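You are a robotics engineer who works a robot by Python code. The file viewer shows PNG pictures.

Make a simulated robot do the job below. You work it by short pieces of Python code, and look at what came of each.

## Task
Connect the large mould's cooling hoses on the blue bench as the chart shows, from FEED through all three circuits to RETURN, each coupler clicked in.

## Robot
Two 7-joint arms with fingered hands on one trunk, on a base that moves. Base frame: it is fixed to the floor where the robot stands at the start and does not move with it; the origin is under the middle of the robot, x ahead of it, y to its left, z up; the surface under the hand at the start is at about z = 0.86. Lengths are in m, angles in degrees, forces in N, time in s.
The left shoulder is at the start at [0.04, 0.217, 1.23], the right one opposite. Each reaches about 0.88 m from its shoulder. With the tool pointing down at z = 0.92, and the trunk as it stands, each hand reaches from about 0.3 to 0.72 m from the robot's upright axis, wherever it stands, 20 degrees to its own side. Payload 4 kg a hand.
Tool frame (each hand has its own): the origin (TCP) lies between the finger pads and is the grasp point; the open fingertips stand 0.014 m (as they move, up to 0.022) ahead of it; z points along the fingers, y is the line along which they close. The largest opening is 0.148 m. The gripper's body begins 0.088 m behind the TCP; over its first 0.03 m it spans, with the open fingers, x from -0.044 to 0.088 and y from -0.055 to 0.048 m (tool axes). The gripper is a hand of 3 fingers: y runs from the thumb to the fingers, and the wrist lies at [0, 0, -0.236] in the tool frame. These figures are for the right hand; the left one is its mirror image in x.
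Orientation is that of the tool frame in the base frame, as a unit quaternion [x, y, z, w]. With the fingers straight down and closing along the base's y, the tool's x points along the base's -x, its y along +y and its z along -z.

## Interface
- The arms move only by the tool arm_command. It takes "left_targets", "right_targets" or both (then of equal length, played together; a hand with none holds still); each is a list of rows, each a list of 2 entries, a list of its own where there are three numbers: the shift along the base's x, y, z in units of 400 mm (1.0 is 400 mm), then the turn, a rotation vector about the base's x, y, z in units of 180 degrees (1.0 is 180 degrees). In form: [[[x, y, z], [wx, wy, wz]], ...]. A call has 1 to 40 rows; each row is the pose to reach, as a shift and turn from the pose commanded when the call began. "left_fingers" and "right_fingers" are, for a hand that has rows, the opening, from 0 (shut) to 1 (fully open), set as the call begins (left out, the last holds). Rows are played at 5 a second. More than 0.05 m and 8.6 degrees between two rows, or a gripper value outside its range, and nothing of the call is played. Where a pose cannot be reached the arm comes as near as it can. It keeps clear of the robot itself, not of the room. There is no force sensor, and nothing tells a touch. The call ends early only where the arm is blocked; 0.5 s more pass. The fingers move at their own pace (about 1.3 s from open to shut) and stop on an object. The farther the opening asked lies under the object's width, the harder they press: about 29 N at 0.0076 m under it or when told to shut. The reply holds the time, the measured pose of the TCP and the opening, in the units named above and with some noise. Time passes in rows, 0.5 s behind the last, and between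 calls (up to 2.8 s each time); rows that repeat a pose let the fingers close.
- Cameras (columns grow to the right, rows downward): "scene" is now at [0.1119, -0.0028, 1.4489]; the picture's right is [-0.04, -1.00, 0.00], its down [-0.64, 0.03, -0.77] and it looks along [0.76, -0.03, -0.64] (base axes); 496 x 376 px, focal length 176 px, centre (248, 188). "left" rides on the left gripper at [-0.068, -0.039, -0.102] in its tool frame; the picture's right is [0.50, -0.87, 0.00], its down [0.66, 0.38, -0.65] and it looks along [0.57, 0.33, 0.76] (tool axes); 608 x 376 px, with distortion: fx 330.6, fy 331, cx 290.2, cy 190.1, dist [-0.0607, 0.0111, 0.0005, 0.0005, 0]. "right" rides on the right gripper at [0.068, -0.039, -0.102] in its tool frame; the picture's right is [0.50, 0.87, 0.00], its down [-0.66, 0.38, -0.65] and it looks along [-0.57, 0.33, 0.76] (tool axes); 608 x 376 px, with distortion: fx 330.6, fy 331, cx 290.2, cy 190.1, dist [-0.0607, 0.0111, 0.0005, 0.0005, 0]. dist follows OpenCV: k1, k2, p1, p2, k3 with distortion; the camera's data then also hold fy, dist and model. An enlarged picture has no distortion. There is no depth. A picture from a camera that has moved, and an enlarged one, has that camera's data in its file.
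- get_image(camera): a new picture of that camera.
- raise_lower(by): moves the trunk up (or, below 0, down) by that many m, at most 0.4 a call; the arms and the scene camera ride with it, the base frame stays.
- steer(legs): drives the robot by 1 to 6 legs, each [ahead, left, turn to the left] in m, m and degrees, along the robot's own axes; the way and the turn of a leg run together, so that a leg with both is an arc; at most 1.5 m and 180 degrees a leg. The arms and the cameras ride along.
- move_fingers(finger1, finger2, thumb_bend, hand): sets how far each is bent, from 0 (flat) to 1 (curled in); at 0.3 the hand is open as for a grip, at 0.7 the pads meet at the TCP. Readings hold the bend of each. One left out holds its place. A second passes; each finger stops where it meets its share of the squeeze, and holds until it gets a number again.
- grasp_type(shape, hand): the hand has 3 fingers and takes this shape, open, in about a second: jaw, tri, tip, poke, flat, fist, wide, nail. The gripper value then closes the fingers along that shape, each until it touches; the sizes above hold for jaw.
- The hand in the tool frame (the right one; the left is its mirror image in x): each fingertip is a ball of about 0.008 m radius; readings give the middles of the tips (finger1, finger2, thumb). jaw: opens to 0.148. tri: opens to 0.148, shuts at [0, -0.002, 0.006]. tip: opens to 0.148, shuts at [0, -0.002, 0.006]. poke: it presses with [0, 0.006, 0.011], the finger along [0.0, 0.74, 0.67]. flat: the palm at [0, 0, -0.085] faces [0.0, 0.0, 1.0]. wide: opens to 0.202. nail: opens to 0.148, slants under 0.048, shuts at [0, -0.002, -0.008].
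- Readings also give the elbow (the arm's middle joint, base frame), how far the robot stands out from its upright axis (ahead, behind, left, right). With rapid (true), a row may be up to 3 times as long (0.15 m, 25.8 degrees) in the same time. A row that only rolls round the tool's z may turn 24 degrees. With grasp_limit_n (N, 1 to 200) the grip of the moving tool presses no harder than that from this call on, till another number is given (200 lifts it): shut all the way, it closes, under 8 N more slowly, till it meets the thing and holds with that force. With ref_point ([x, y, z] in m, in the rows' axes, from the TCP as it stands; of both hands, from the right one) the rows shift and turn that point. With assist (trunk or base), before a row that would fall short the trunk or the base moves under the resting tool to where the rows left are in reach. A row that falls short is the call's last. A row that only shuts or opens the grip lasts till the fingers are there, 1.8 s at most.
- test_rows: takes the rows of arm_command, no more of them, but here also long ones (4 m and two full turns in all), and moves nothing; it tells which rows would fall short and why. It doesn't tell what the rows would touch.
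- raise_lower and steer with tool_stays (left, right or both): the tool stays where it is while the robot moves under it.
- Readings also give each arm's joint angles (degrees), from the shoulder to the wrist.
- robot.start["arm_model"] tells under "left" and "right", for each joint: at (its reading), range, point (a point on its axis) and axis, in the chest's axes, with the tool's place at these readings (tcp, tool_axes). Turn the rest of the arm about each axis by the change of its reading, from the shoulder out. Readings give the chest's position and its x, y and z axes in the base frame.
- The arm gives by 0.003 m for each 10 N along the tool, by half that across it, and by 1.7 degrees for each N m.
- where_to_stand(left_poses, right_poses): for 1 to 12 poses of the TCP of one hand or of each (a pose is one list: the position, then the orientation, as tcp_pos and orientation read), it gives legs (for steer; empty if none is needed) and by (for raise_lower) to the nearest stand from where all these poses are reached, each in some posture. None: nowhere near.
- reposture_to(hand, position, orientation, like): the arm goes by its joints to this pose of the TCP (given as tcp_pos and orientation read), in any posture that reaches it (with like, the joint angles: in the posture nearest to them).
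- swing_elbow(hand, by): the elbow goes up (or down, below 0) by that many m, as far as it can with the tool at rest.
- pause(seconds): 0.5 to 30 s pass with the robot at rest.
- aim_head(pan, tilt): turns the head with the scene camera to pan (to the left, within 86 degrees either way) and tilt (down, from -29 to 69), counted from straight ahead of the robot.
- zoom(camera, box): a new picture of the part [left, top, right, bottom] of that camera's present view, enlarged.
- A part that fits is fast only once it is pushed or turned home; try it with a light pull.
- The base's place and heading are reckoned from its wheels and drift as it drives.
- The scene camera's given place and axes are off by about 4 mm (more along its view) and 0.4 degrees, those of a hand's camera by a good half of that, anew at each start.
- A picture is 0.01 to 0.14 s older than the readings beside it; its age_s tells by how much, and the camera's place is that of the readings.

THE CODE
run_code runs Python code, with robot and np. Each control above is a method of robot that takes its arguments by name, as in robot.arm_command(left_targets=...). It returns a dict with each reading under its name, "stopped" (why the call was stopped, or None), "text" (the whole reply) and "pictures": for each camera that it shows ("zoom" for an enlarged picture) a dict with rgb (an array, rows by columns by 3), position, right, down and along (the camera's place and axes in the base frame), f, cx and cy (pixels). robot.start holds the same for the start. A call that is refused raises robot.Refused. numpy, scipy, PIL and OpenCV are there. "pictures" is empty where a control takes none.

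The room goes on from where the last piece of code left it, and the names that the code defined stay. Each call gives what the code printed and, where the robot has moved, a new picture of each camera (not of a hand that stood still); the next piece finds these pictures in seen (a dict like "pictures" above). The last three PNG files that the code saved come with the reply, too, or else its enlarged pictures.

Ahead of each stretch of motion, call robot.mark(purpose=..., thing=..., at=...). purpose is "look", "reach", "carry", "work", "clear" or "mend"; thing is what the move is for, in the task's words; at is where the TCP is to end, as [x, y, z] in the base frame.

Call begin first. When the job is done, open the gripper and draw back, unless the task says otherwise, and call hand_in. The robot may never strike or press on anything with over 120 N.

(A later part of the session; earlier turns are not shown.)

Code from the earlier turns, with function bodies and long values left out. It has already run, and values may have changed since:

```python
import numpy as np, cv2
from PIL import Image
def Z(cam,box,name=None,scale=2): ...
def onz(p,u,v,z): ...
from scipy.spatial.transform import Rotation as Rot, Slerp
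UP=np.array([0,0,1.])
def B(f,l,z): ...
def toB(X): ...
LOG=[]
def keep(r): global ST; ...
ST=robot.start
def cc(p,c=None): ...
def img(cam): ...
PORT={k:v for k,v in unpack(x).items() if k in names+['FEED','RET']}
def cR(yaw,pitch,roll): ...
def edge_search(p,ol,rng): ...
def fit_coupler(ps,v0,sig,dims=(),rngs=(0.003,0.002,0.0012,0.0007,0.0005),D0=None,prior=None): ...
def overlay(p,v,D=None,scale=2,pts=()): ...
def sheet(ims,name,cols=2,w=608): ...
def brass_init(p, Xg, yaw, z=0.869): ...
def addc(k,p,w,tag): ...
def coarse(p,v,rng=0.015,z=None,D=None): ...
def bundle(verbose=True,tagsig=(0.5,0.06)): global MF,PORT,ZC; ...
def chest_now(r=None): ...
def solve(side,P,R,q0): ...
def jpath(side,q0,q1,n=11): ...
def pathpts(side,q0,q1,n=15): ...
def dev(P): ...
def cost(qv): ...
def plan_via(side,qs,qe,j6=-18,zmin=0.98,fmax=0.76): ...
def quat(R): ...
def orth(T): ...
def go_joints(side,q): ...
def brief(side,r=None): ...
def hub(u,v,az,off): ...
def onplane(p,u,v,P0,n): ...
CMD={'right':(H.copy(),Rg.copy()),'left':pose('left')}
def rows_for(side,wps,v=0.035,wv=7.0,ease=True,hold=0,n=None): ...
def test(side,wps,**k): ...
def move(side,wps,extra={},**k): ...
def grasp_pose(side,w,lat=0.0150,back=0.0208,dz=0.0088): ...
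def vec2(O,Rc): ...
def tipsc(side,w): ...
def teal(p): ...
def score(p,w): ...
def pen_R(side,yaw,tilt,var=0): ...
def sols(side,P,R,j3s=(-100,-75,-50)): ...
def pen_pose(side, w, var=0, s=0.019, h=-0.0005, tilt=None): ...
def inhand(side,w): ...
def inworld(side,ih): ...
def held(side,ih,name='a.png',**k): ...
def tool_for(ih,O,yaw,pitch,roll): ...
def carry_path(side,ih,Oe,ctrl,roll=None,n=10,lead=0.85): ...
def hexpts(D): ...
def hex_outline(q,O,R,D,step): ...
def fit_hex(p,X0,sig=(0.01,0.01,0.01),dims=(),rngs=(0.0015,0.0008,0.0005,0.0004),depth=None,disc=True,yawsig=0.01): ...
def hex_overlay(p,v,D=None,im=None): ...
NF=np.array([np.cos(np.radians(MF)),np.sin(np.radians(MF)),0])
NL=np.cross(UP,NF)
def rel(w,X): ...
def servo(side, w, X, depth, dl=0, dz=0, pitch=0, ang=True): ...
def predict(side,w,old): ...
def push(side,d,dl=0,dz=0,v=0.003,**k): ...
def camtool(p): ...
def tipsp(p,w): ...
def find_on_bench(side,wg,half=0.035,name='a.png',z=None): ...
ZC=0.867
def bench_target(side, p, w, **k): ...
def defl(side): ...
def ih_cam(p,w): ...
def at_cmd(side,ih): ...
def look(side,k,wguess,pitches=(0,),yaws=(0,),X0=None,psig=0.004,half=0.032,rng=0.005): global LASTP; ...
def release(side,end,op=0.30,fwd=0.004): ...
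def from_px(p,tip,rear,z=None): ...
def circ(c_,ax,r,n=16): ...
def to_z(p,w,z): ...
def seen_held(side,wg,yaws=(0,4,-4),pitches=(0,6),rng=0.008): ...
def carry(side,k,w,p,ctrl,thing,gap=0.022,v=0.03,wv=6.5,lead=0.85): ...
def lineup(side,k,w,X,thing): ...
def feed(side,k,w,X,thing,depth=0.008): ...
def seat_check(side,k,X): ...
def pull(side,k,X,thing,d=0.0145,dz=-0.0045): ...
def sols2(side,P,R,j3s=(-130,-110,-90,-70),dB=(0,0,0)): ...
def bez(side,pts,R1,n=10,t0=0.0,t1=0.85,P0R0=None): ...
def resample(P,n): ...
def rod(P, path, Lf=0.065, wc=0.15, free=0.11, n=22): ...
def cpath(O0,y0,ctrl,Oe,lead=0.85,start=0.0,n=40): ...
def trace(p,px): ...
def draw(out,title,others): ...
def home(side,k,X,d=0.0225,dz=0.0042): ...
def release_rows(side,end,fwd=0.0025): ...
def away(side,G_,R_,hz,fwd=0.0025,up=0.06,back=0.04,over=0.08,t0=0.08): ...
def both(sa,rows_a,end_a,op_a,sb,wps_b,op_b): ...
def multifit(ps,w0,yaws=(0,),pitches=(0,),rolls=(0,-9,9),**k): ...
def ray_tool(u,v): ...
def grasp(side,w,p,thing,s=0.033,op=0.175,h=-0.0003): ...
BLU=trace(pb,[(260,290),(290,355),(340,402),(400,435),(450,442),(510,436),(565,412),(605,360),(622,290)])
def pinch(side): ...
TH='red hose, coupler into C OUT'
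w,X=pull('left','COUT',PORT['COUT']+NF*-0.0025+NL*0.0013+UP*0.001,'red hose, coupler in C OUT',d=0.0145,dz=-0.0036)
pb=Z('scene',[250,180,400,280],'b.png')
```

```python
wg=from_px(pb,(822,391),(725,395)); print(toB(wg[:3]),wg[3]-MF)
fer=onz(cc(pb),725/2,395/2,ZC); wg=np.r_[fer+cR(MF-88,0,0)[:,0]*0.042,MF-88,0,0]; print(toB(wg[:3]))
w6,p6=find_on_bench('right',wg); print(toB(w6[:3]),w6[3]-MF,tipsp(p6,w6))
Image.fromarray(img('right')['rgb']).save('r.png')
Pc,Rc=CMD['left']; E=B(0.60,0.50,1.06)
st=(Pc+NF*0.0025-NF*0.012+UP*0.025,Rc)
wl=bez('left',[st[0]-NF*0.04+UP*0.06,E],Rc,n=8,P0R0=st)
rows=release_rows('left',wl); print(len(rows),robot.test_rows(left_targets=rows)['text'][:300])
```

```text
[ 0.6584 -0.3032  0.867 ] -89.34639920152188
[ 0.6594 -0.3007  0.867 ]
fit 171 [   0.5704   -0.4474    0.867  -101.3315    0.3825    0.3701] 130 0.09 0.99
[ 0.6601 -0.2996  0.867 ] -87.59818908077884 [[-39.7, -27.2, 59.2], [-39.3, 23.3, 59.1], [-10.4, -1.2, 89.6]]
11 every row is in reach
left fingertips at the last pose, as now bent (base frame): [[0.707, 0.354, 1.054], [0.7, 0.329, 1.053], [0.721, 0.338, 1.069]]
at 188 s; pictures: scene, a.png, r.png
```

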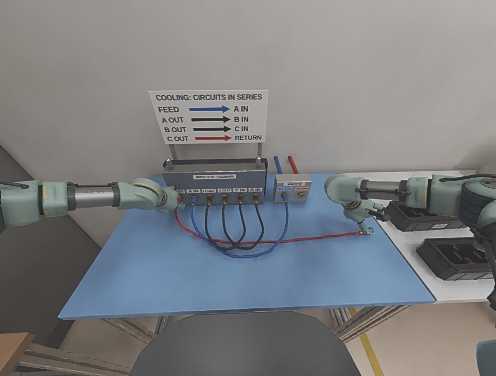

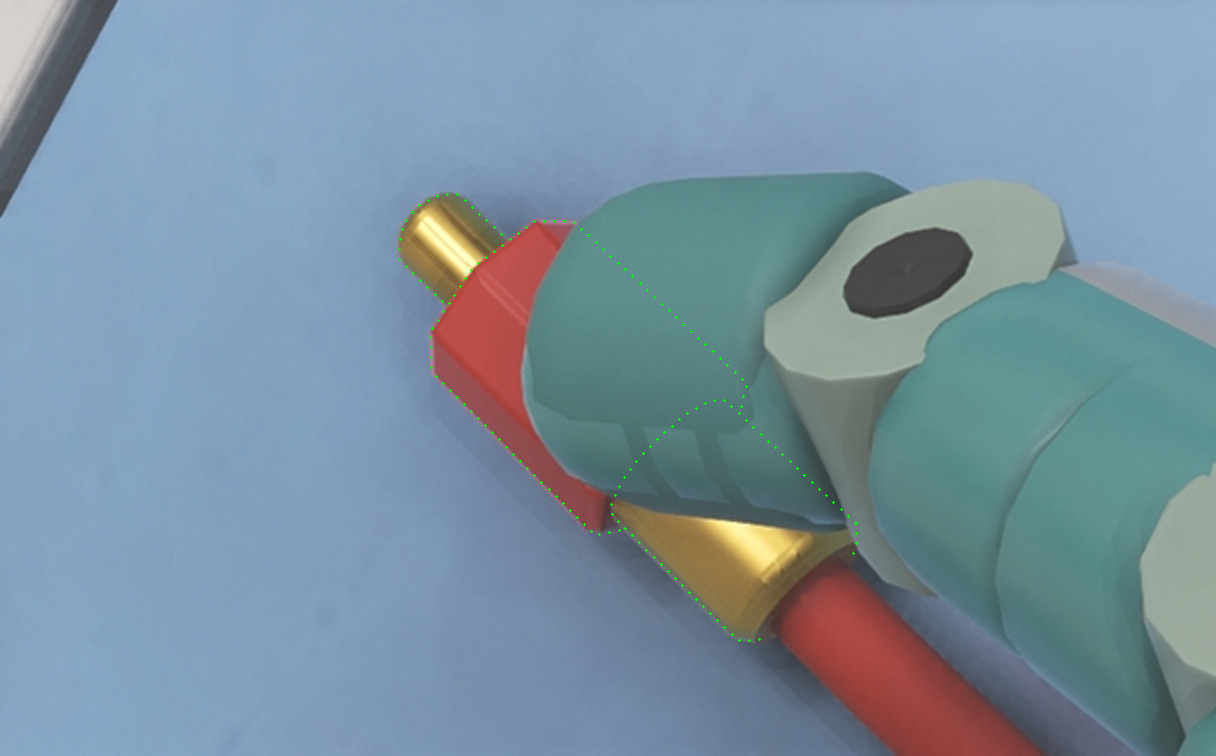

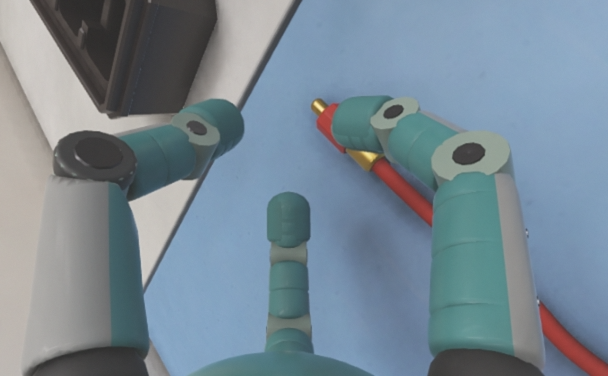

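```python
wl1=bez('left',[st[0]-NF*0.02+UP*0.035,st[0]-NF*0.05+UP*0.055+NL*0.005],Rc,n=4,P0R0=st)
robot.mark(purpose='clear',thing='red hose, coupler in C OUT',at=E.tolist())
r=release('left',wl1,op=0.28,fwd=0.0025)
w6,p6=find_on_bench('right',w6,name=None)
wz=to_z(p6,w6,ZC); G,Rp=bench_target('right',p6,wz,s=0.033,h=-0.0002)
rr=rows_for('right',[(G+UP*0.02,Rp,0.016),(G,Rp,0.008)]); rl=rows_for('left',[(E,Rc)],n=len(rr))
print(len(rr),robot.test_rows(left_targets=rl,right_targets=rr)['text'][:60])
robot.mark(purpose='reach',thing='red hose, coupler for RETURN',at=G.tolist())
r=keep(robot.arm_command(left_targets=rl,right_targets=rr,left_fingers=0.8,right_fingers=0.175)); CMD['left']=(E,Rc); CMD['right']=(G,Rp); brief('right'); brief('left')
w,p=find_on_bench('right',w6); tp=tipsp(p,w); print(tp,(toB(camtool(p)[0]-CMD['right'][0])*1e3).round(1))
if abs(tp[0][1]+tp[1][1])<7 and (tp[0][2]+tp[1][2])/2<2.8 and abs(tp[0][1]-tp[1][1])<44 and -37<(tp[0][0]+tp[1][0])/2<-29:
    pinch('right')
    wg=w.copy(); wg[:3]+=cR(*w[3:6])[:,0]*0.005+UP*0.004
    w,p=seen_held('right',wg); print(ST['right_fingertips'])
else: print('NOT pinched')
pb=Z('scene',[150,170,320,280],'b.png'); pb['cam']='scene'
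```

```text
t 190.6 stopped None tcp [0.8199, 0.2891, 1.0095] B [0.7281 0.4751 1.0095] q [106.8, 53.5, -119.4, 116.0, 68.4, -65.7, -84.0] w 0.0423 bend [0.59, 0.59, 0.58] tips [[-0.0249, 0.0143, 0.0057], [0.0255, 0.0137, 0.0065], [-0.0002, -0.0293, 0.0056]] chest [0.1895, 0.1585, 1.2231]
fit 172 [   0.5705   -0.4474    0.8668 -101.283     0.3527    0.6591] 131 0.07 0.99
7 every row is in reach
left fingertips at the last pose, as n
t 193.3 stopped None tcp [0.5747, -0.4188, 0.8806] B [ 0.6575 -0.2708  0.8806] q [84.4, 43.9, -115.4, 87.9, 94.1, -116.8, -0.4] w 0.0269 bend [0.63, 0.64, 0.63] tips [[0.0184, 0.01, 0.0061], [-0.0184, 0.0101, 0.0046], [0.0002, -0.0214, 0.0057]] chest [0.1873, 0.1582, 1.2239]
t 193.3 stopped None tcp [0.7014, 0.3431, 1.0596] B [0.6002 0.4995 1.0596] q [120.8, 69.8, -122.1, 142.0, 77.2, -81.0, -77.4] w 0.1171 bend [0.38, 0.38, 0.39] tips [[-0.058, 0.0337, 0.0065], [0.0581, 0.0329, 0.0057], [-0.0004, -0.0671, 0.0058]] chest [0.1873, 0.1582, 1.2239]
fit 189 [   0.5685   -0.4465    0.8686 -101.3363    0.3482    0.5409] 155 0.2 0.97
[[-31.6, -17.4, 1.0], [-32.7, 19.4, 1.6], [-9.8, 1.0, 23.5]] [-0.1  1.3  1. ]
close 194.4 [0.0011 0.0044] 0.0248 [0.71, 0.62, 0.63]
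uneven
98.1 [   0.5747   -0.4517    0.8716 -103.0628    0.9878   18.1558] 78 0.24 0.96 sd [0.0003 0.0004 0.0005 0.4622 0.6753 2.8855]
tips [[-29.8, -11.0, 8.3], [-30.4, 10.8, -4.7], [-13.0, -0.1, 21.9]]
[[0.0058, 0.0021, 0.0053], [-0.019, 0.0059, 0.0093], [0.0002, -0.0214, 0.0057]]
at 194 s; pictures: scene, right, left, a.png, b.png
```

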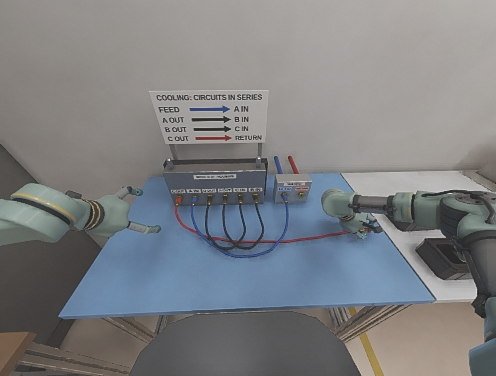

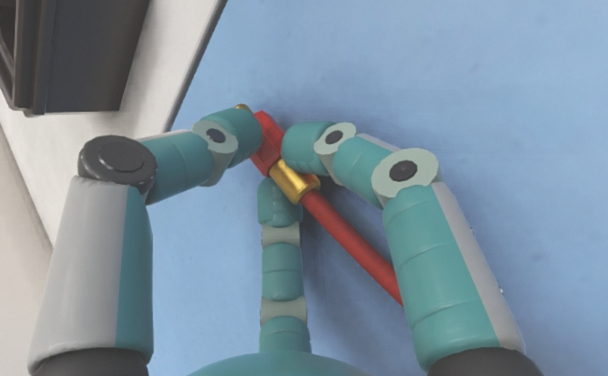

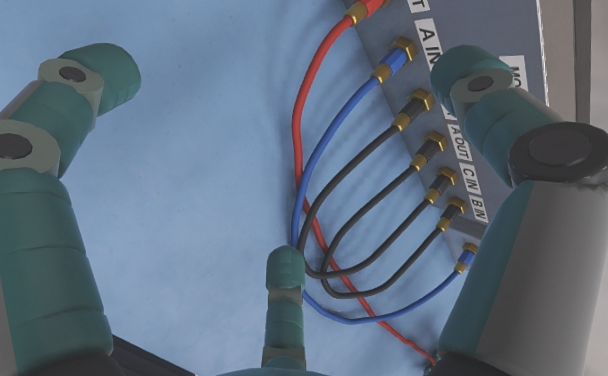

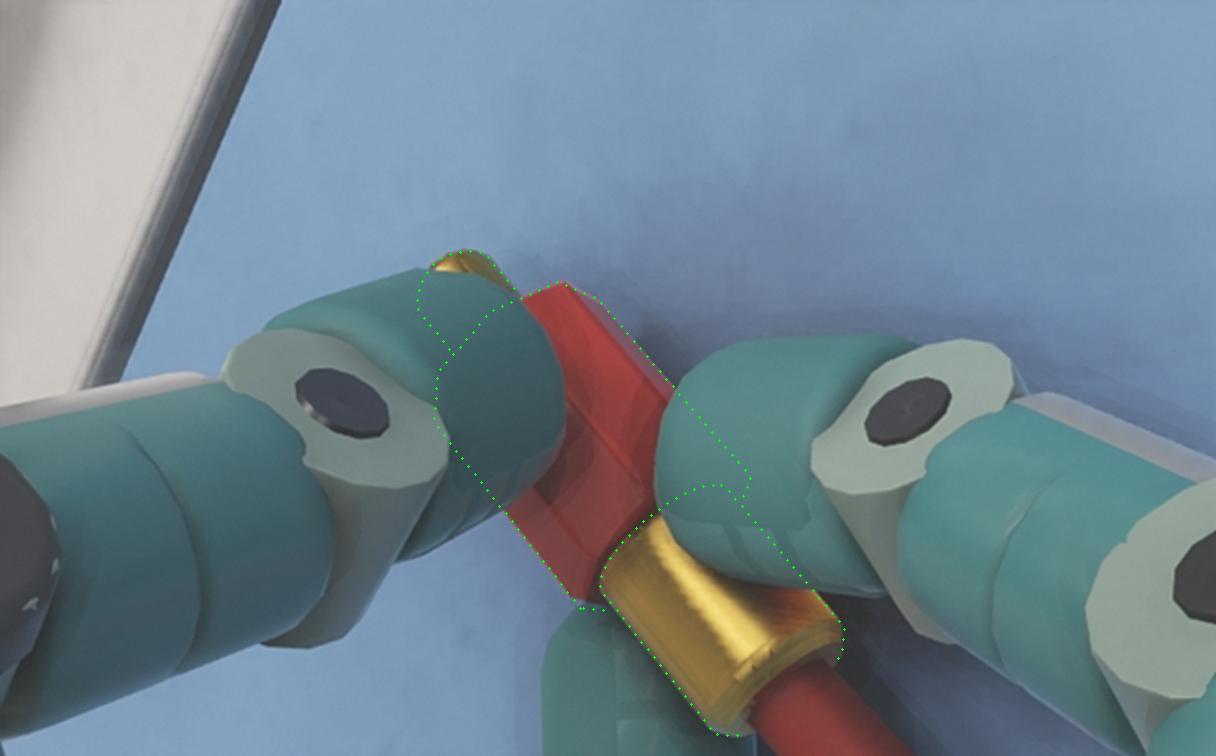

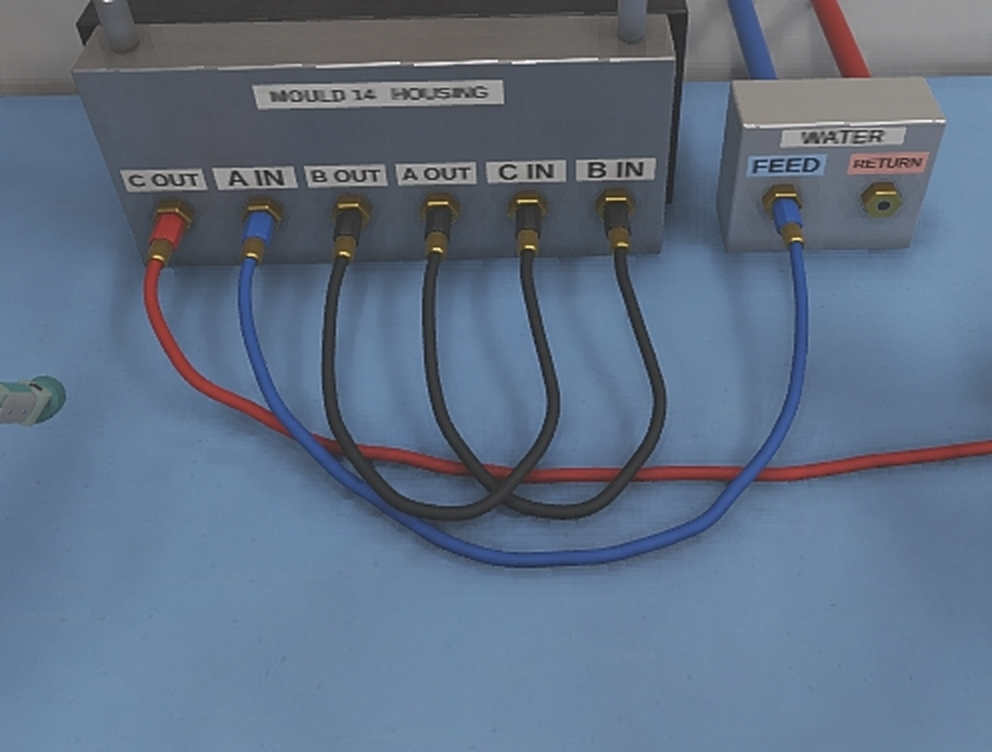

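```python
robot.mark(purpose='mend',thing='red hose, coupler for RETURN: centre the pinch',at=CMD['right'][0].tolist())
r=keep(robot.move_fingers(finger1=0.66,finger2=0.66,hand='right')); print(ST['time_s'],defl('right'),ST['right_bend'],ST['right_fingertips'])
w_prev=w.copy(); wg=w.copy(); wg[5]=5; wg[2]=0.869
w,p=seen_held('right',wg)
```

```text
195.9 (array([-0.0008,  0.0109]), np.float64(0.0257)) [0.7, 0.64, 0.63] [[0.0059, 0.0043, 0.0048], [-0.0198, -0.0012, 0.0075], [0.0002, -0.0214, 0.0057]]
113.7 [   0.5727   -0.4526    0.87   -108.3908    2.1073   -3.6942] 89 0.16 0.99 sd [0.0002 0.0004 0.0004 0.4729 0.5845 1.4799]
tips [[-31.6, -14.4, 4.3], [-28.9, 11.6, 7.9], [-13.2, -7.6, 21.9]]
at 196 s; pictures: scene, a.png
```

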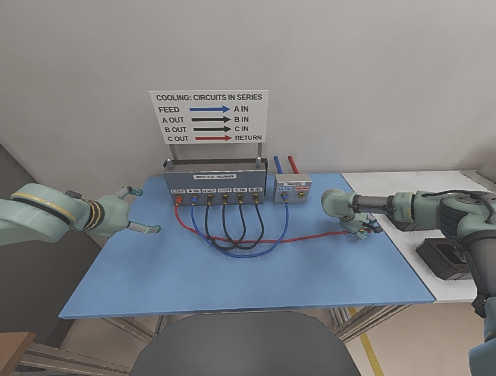

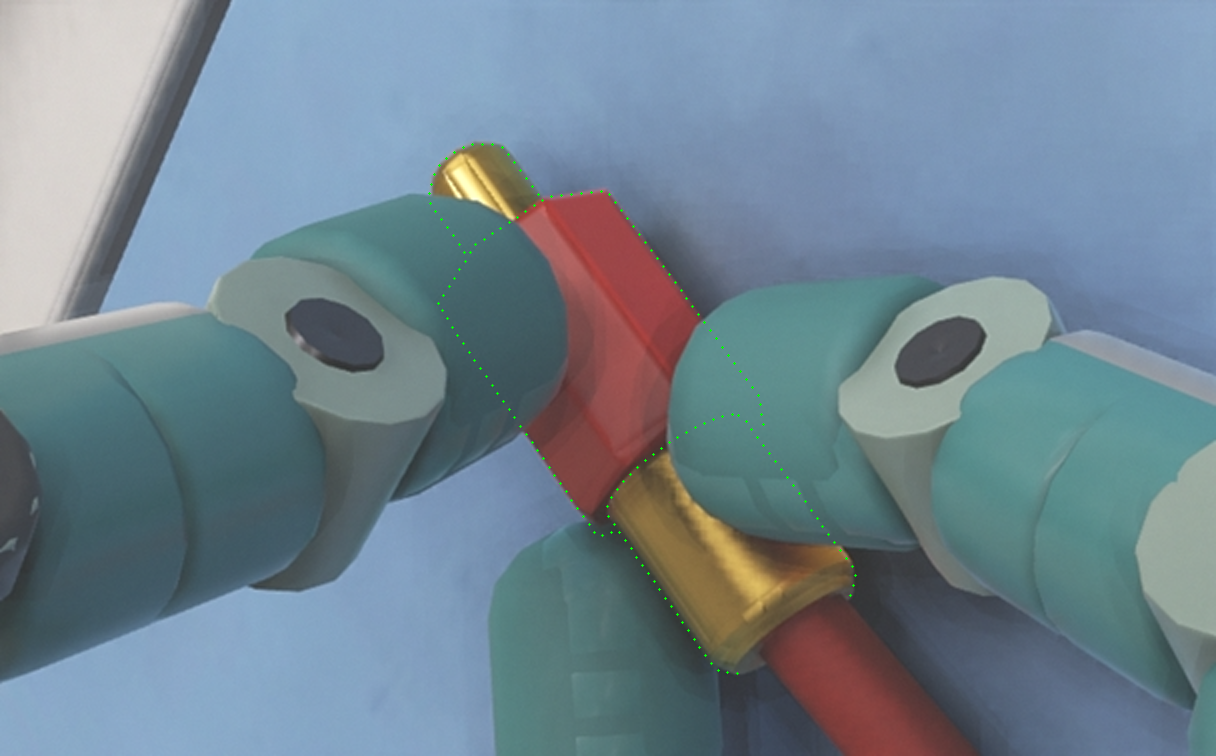

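```python
r=keep(robot.move_fingers(finger1=0.61,finger2=0.60,hand='right')); print(ST['time_s'],defl('right'),ST['right_bend'],ST['right_fingertips'])
wg=w.copy(); wg[2]=ZC+0.001
w,p=find_on_bench('right',wg); print(tipsp(p,w),toB(w[:3]),w[3]-MF,(toB(camtool(p)[0]-CMD['right'][0])*1e3).round(1))
for r_ in LOG:
    if 'left_bend' in r_ and 50<r_['time_s']<59: print(r_['time_s'],r_['right_bend'],r_['right_fingertips'][:2],r_['right_tcp_pos'])
```

```text
199.0 (array([-0.0028,  0.003 ]), np.float64(0.0386)) [0.64, 0.6, 0.63] [[0.0141, 0.0114, 0.0058], [-0.0245, 0.0107, 0.0062], [0.0002, -0.0214, 0.0057]]
fit 203 [   0.5744   -0.4478    0.8687 -100.3839    0.4379    1.3141] 168 0.1 0.94
[[-33.7, -18.6, 2.0], [-32.1, 20.0, 1.2], [-10.5, -4.5, 25.2]] [ 0.6641 -0.299   0.8687] -86.6506013479099 [-0.1  1.8  2.6]
51.0 [0.59, 0.59, 0.59] [[0.0249, 0.0135, 0.0055], [-0.025, 0.014, 0.0055]] [0.7194, -0.1639, 0.8831]
52.4 [0.62, 0.62, 0.62] [[0.0179, 0.0103, 0.0059], [-0.0191, 0.0105, 0.0065]] [0.706, -0.1642, 0.8816]
53.2 [0.67, 0.67, 0.63] [[0.0145, 0.0052, 0.007], [-0.0139, 0.0057, 0.0054]] [0.7078, -0.1644, 0.8792]
54.1 [0.68, 0.69, 0.63] [[0.0136, 0.0014, 0.0047], [-0.0124, 0.0028, 0.0043]] [0.7079, -0.1646, 0.8794]
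55.8 [0.68, 0.68, 0.63] [[0.0133, 0.0023, 0.0046], [-0.0123, 0.0031, 0.0047]] [0.7363, -0.1659, 0.9231]
57.1 [0.68, 0.68, 0.63] [[0.0133, 0.0023, 0.0046], [-0.0123, 0.0031, 0.0047]] [0.7525, -0.17, 0.9243]
58.1 [0.68, 0.68, 0.63] [[0.0133, 0.0023, 0.0046], [-0.0123, 0.0031, 0.0047]] [0.759, -0.172, 0.9255]
at 199 s; pictures: scene, right, a.png
```

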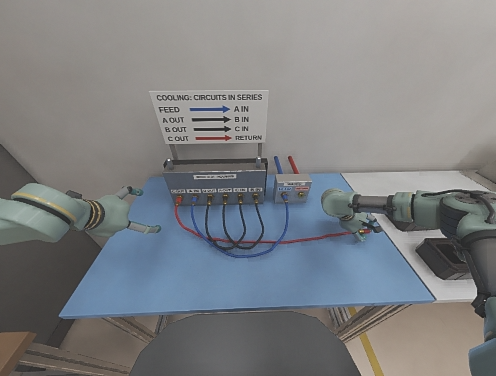

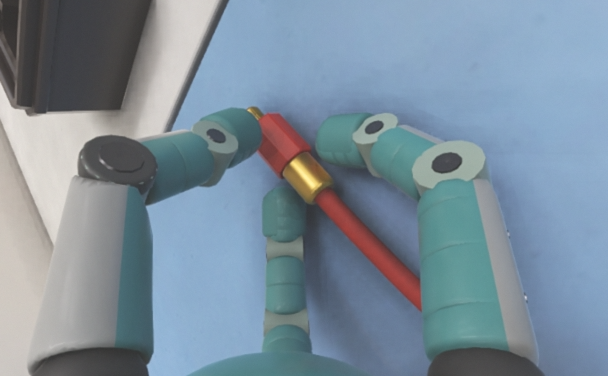

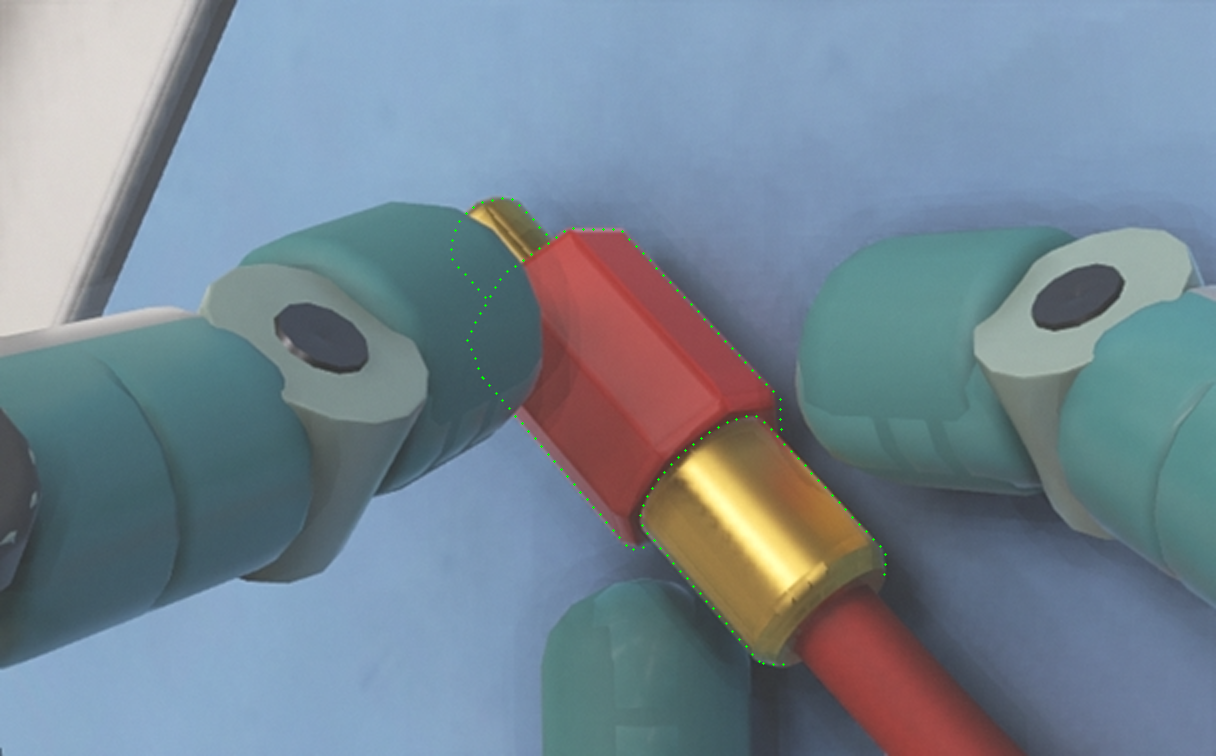

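```python
Pc,Rc=CMD['right']
G,Rp=pen_pose('right',w,s=0.033,h=0); d=Pc-camtool(p)[0]; d[2]=0; G=G+0.7*d; G[2]=Pc[2]+0.0017
print(toB(G-Pc)*1e3,np.degrees(Rot.from_matrix(Rp@Rc.T).as_rotvec()))
robot.mark(purpose='mend',thing='red hose, coupler for RETURN: centre the pinch',at=G.tolist())
r=move('right',[((Pc+G)/2+UP*0.0045,Rc,0.006),(G+UP*0.002,Rp,0.004),(G,Rp,0.003)],ease=False,n=3,extra={'right_fingers':0.175})
w,p=find_on_bench('right',w); tp=tipsp(p,w); print(tp,ST['right_fingertips'],defl('right'),(toB(camtool(p)[0]-CMD['right'][0])*1e3).round(1))
```

```text
[4.5243 0.1131 1.7   ] [-0.      0.      0.8991]
right 3 rows; t 200.2 stopped None | off mm (f,l,z) [0.1 0.6 1.2] deg [0.16 0.32 0.02] q [84.3, 43.8, -115.1, 87.6, 93.2, -116.4, -1.8] bend [0.63, 0.63, 0.63]
fit 200 [   0.5761   -0.4478    0.8672 -100.4404    0.4832    0.9851] 165 0.17 0.97
[[-31.9, -19.5, 1.4], [-31.5, 16.9, 1.6], [-9.4, -0.7, 24.7]] [[0.0185, 0.0113, 0.0063], [-0.0179, 0.0102, 0.0059], [0.0002, -0.0214, 0.0057]] (array([-0.0005,  0.0001]), np.float64(0.0364)) [ 0.7  1.3 -0.9]
at 200 s; pictures: scene, right, a.png
```

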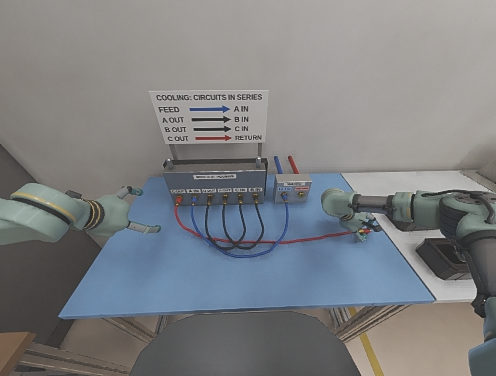

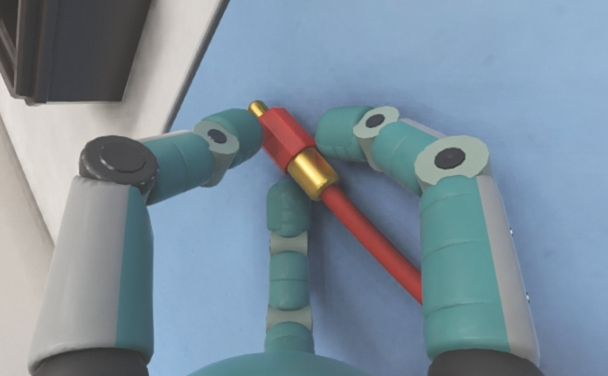

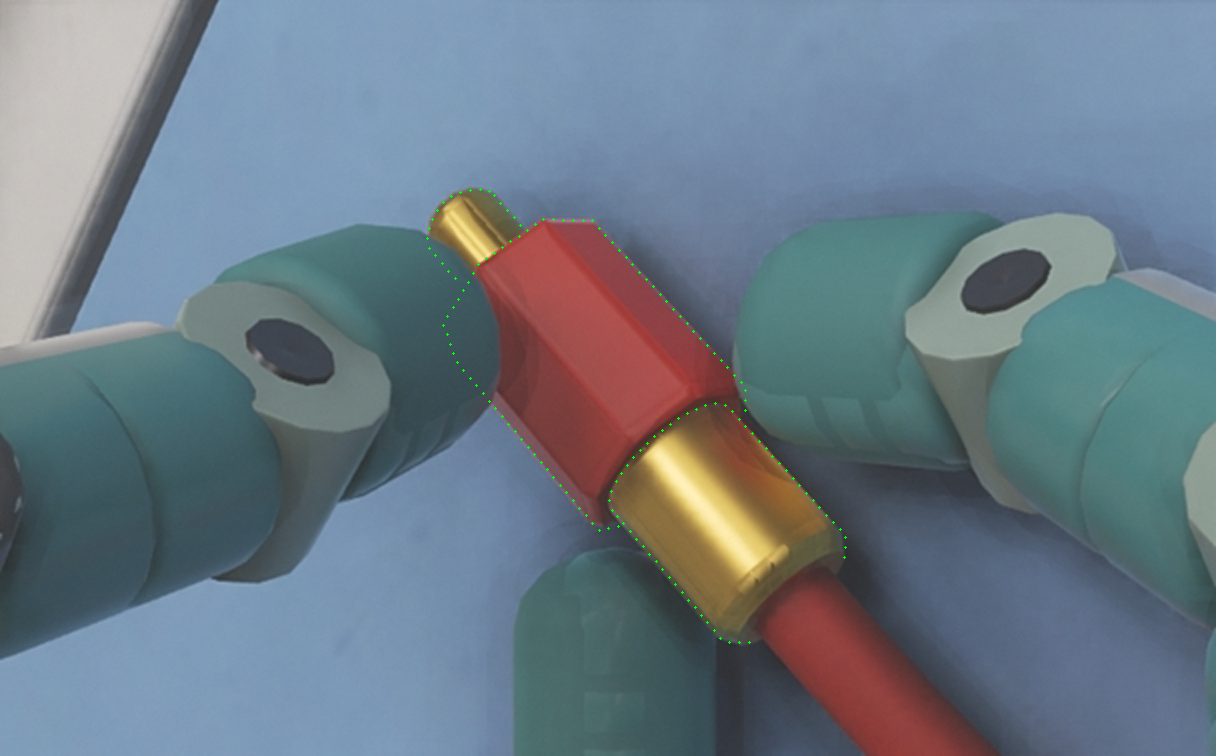

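```python
robot.mark(purpose='reach',thing='red hose, coupler for RETURN',at=CMD['right'][0].tolist())
r=keep(robot.move_fingers(finger1=0.9,finger2=0.9,hand='right')); d,g_=defl('right'); print(ST['time_s'],d,g_,ST['right_bend'],ST['right_fingertips'])
if d.mean()<0.0036 and abs(ST['right_bend'][0]-ST['right_bend'][1])<0.045:
    r=keep(robot.move_fingers(finger1=0.9,finger2=0.9,hand='right')); d,g_=defl('right'); print(ST['time_s'],d,g_,ST['right_bend'],ST['right_fingertips'])
wg=w.copy(); wg[:3]+=cR(*w[3:6])[:,0]*0.005+UP*0.004
w,p=seen_held('right',wg)
```

```text
201.2 [0.0038 0.0038] 0.0236 [0.69, 0.69, 0.63] [[0.0118, 0.0024, 0.003], [-0.0118, 0.0024, 0.0031], [0.0002, -0.0214, 0.0057]]
123.9 [   0.5746   -0.4495    0.8737 -101.5041    1.3196    0.9468] 98 0.08 1.0 sd [0.0002 0.0003 0.0004 0.3723 0.5178 2.1494]
tips [[-29.8, -12.2, 3.8], [-30.2, 11.4, 3.2], [-11.2, 0.1, 18.3]]
at 201 s; pictures: scene, right, a.png
```

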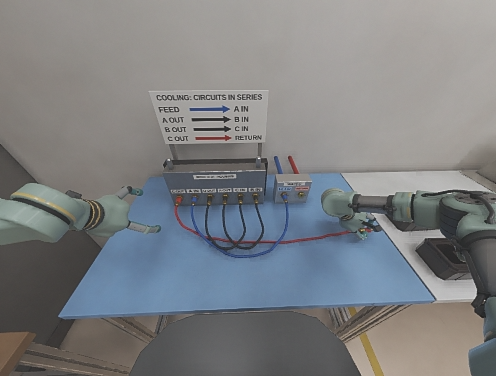

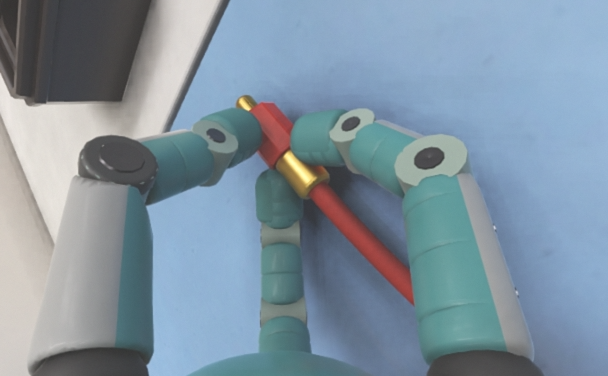

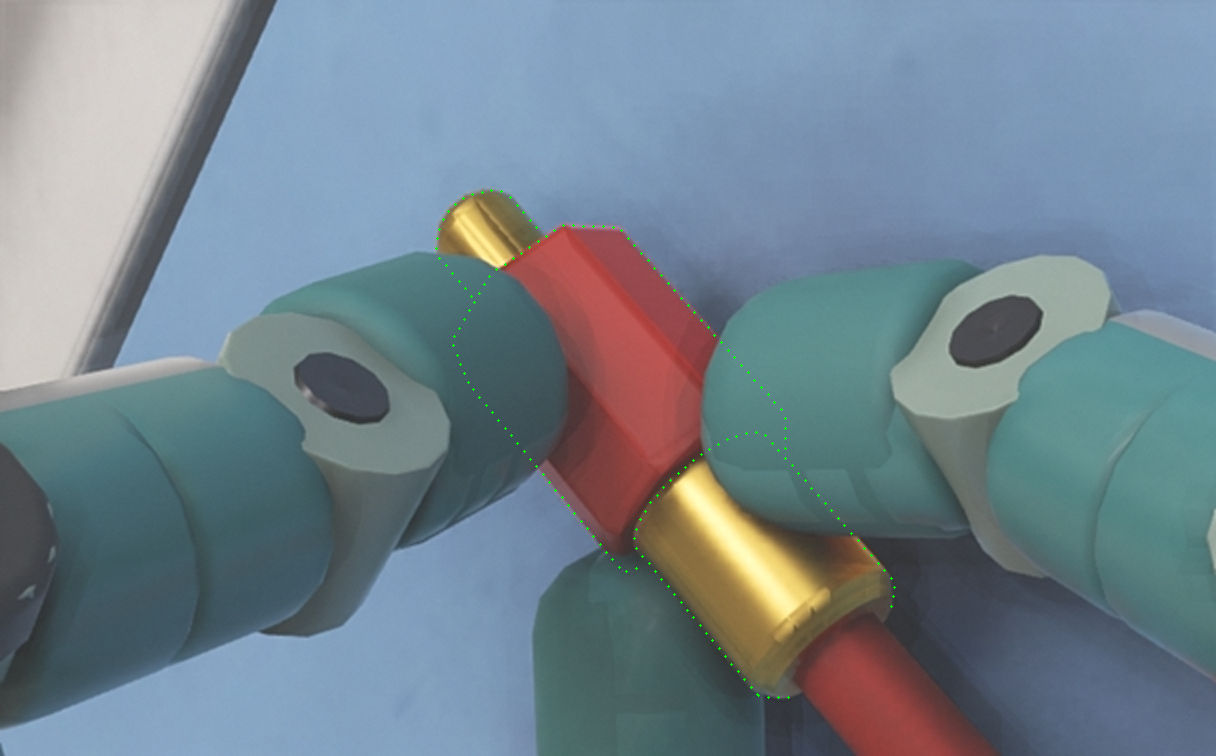

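```python
pb=Z('scene',[160,180,380,290],'b.png'); pb['cam']='scene'
O0=toB(w[:3])[:2]; y0=w[3]-MF
REDr=np.array([O0-0.042*np.array([np.cos(np.radians(y0)),np.sin(np.radians(y0))]),(0.654,-0.185),(0.648,-0.12),(0.641,-0.05),(0.630,0.04),(0.630,0.13),(0.632,0.22),(0.645,0.29),(0.665,0.36),(0.69,0.43),(0.73,0.467),(0.78,0.469)])
Oe=toB(PORT['RET']-NF*0.034)[:2]; ims=[]
for ctrl,lead,start in [([(0.65,-0.24),(0.68,-0.062)],0.85,0),([(0.60,-0.24),(0.64,-0.062)],0.8,0),([(0.61,-0.27),(0.64,-0.08)],0.65,0),([(0.57,-0.24),(0.58,-0.07)],0.7,0)]:
    out=rod(REDr,cpath(O0,y0,[np.array(c) for c in ctrl],Oe,lead,start),Lf=0.14,n=30,wc=3.0)
    e=out[-1]; print(ctrl,lead,'end',e[-1].round(3),'min f',min(o[:,0].min() for o in out).round(3),'max f mid',max(o[8:22,0].max() for o in out).round(3))
    ims.append(draw(out,str(ctrl)+str((lead,start)),[(BLU,(0,0,255))]))
Image.fromarray(np.vstack([np.hstack(ims[i:i+2]) for i in (0,2)])).save('c.png')
```

```text
[(0.65, -0.24), (0.68, -0.062)] 0.85 end [0.78  0.467] min f 0.497 max f mid 0.641
[(0.6, -0.24), (0.64, -0.062)] 0.8 end [0.78  0.467] min f 0.484 max f mid 0.648
[(0.61, -0.27), (0.64, -0.08)] 0.65 end [0.78  0.468] min f 0.498 max f mid 0.644
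[(0.57, -0.24), (0.58, -0.07)] 0.7 end [0.78  0.468] min f 0.463 max f mid 0.65
at 201 s; pictures: b.png, c.png
```

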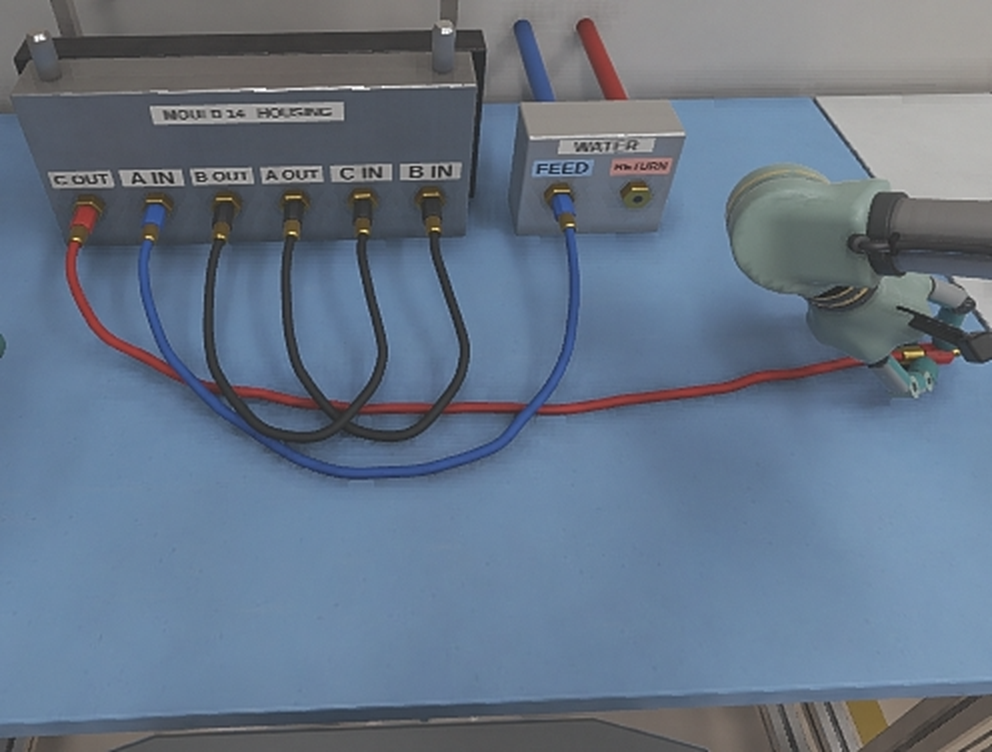

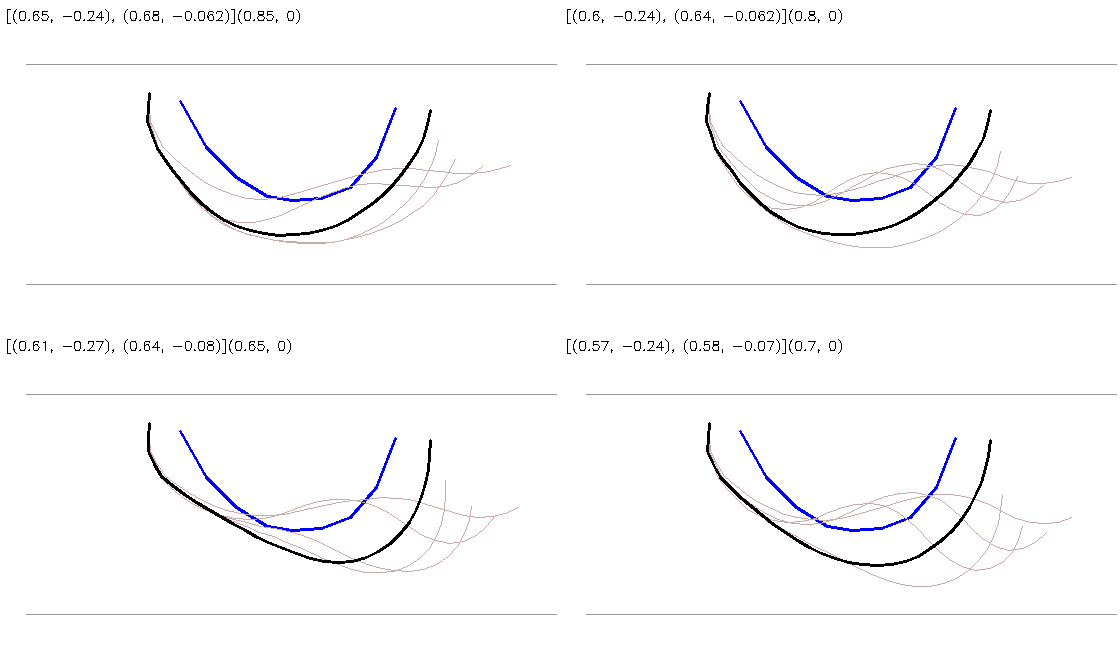

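```python
TH='red hose, coupler into RETURN'
w,X=carry('right','RET',w,p,[B(0.635,-0.26,0.955),B(0.675,-0.07,0.945)],TH,v=0.026,wv=6.5,lead=0.78)
```

```text
18 rows: every row is in reach
right fingertips at the last pose, as now bent (base frame): [[0.72, -0.252, 0.921], [0.726, -0.229, 0.922], [0.741, -0.245, 0.936]]
right 18 rows; t 205.3 stopped None | off mm (f,l,z) [-0.4  0.1 -0.9] deg [0.16 0.14 0.22] q [88.4, 48.7, -112.9, 107.9, 48.6, -62.2, -77.6] bend [0.69, 0.69, 0.63]
t 205.3 stopped None tcp [0.722, -0.2404, 0.9243] B [ 0.7584 -0.0626  0.9243] q [88.4, 48.7, -112.9, 107.9, 48.6, -62.2, -77.6] w 0.0118 bend [0.69, 0.69, 0.63] tips [[0.0118, 0.0024, 0.003], [-0.0118, 0.0024, 0.0031], [0.0002, -0.0214, 0.0057]] chest [0.1875, 0.1581, 1.2247]
119.7 [  0.753   -0.2468   0.9174 -13.0556  -0.1579   3.3263] 100 0.5 1.0 sd [0.0004 0.0002 0.0004 0.3688 0.5229 2.6783]
port seen - known (f,l,z) mm [0.3 0.1 0.7] 205 0.19 1.0 | cam tool - cmd [0.2 0.2 0.3]
tip - port (in,left,up) mm [-21.6   0.8  -1.2] yaw 0.7 pitch -0.2 roll 3.3 tips [[-30.5, -12.2, 4.9], [-30.7, 11.4, 3.4], [-11.8, 0.5, 18.9]]
at 205 s; pictures: scene, right, a.png
```

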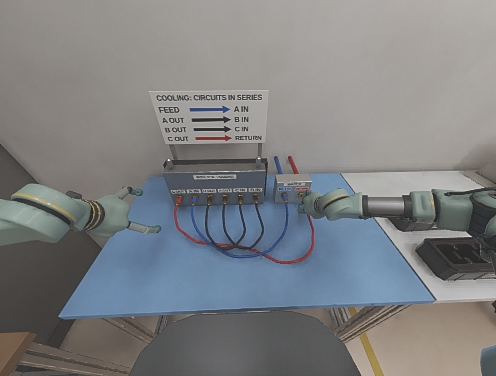

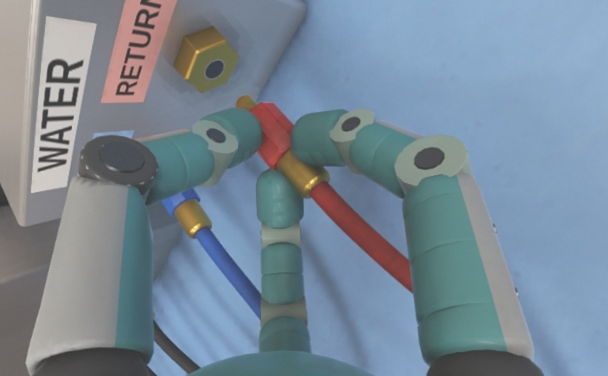

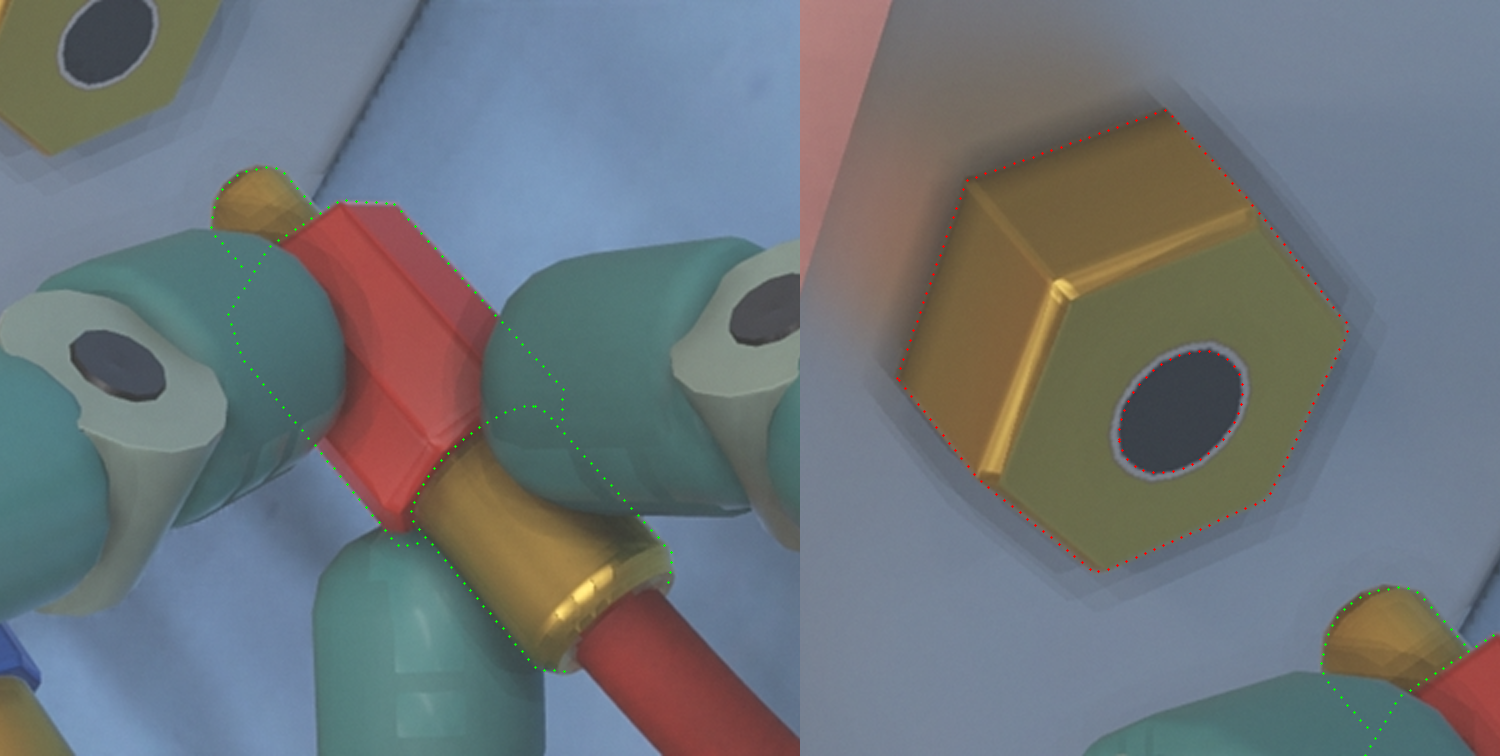

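```python
t=test('right',[servo('right',w,X,-0.003),servo('right',w,X,0.0325,dz=0.0042)],v=0.008)
if 'every row' in t['text']:
    w,X=lineup('right','RET',w,X,TH)
    Image.open('a.png').save('a0.png')
    if np.hypot(*rel(w,X)[1:])<1.6 and abs(w[3]-MF)<3 and abs(w[4])<3:
        w,X=feed('right','RET',w,X,TH,depth=0.006)
```

```text
8 rows: every row is in reach
right fingertips at the last pose, as now bent (base frame): [[0.772, -0.265, 0.926], [0.779, -0.242, 0.927], [0.794, -0.258, 0.941]]
right 4 rows; t 206.5 stopped None | off mm (f,l,z) [ 0.4  0.2 -0.6] deg [ 0.03  0.1  -0.05] q [88.5, 46.7, -112.6, 103.8, 49.8, -60.7, -79.0] bend [0.69, 0.69, 0.63]
116.1 [  0.7702  -0.2517   0.9189 -13.8421   0.276    3.6213] 100 0.43 1.0 sd [0.0004 0.0002 0.0004 0.3559 0.5248 2.6977]
port seen - known (f,l,z) mm [-0.5 -0.6  1.1] 144 0.08 1.0 | cam tool - cmd [-0.5  0.1  0.7]
tip - port (in,left,up) mm [-2.8  0.6  0.1] yaw -0.1 pitch 0.3 roll 3.6 tips [[-30.5, -12.2, 5.1], [-30.7, 11.3, 3.5], [-11.8, 0.5, 19.0]]
right 3 rows; t 207.7 stopped None | off mm (f,l,z) [-2.4 -0.  -0.4] deg [0.19 0.06 0.01] q [88.7, 45.9, -112.7, 101.8, 50.6, -59.2, -80.7] bend [0.69, 0.69, 0.63]
115.5 [  0.776   -0.2542   0.9173 -11.5453  -3.3167   1.2694] 96 0.42 0.97 sd [0.0004 0.0002 0.0005 0.3464 0.5441 2.6081]
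port seen - known (f,l,z) mm [ 0.  -1.1  0.2] 96 0.08 1.0 | cam tool - cmd [-1.5 -0.4 -0.2]
tip - port (in,left,up) mm [ 2.8  0.6 -1.3] yaw 2.2 pitch -3.3 roll 1.3 tips [[-29.6, -11.3, 3.5], [-29.6, 12.3, 2.4], [-11.3, 0.0, 19.1]]
at 208 s; pictures: scene, right, a0.png, a.png
```

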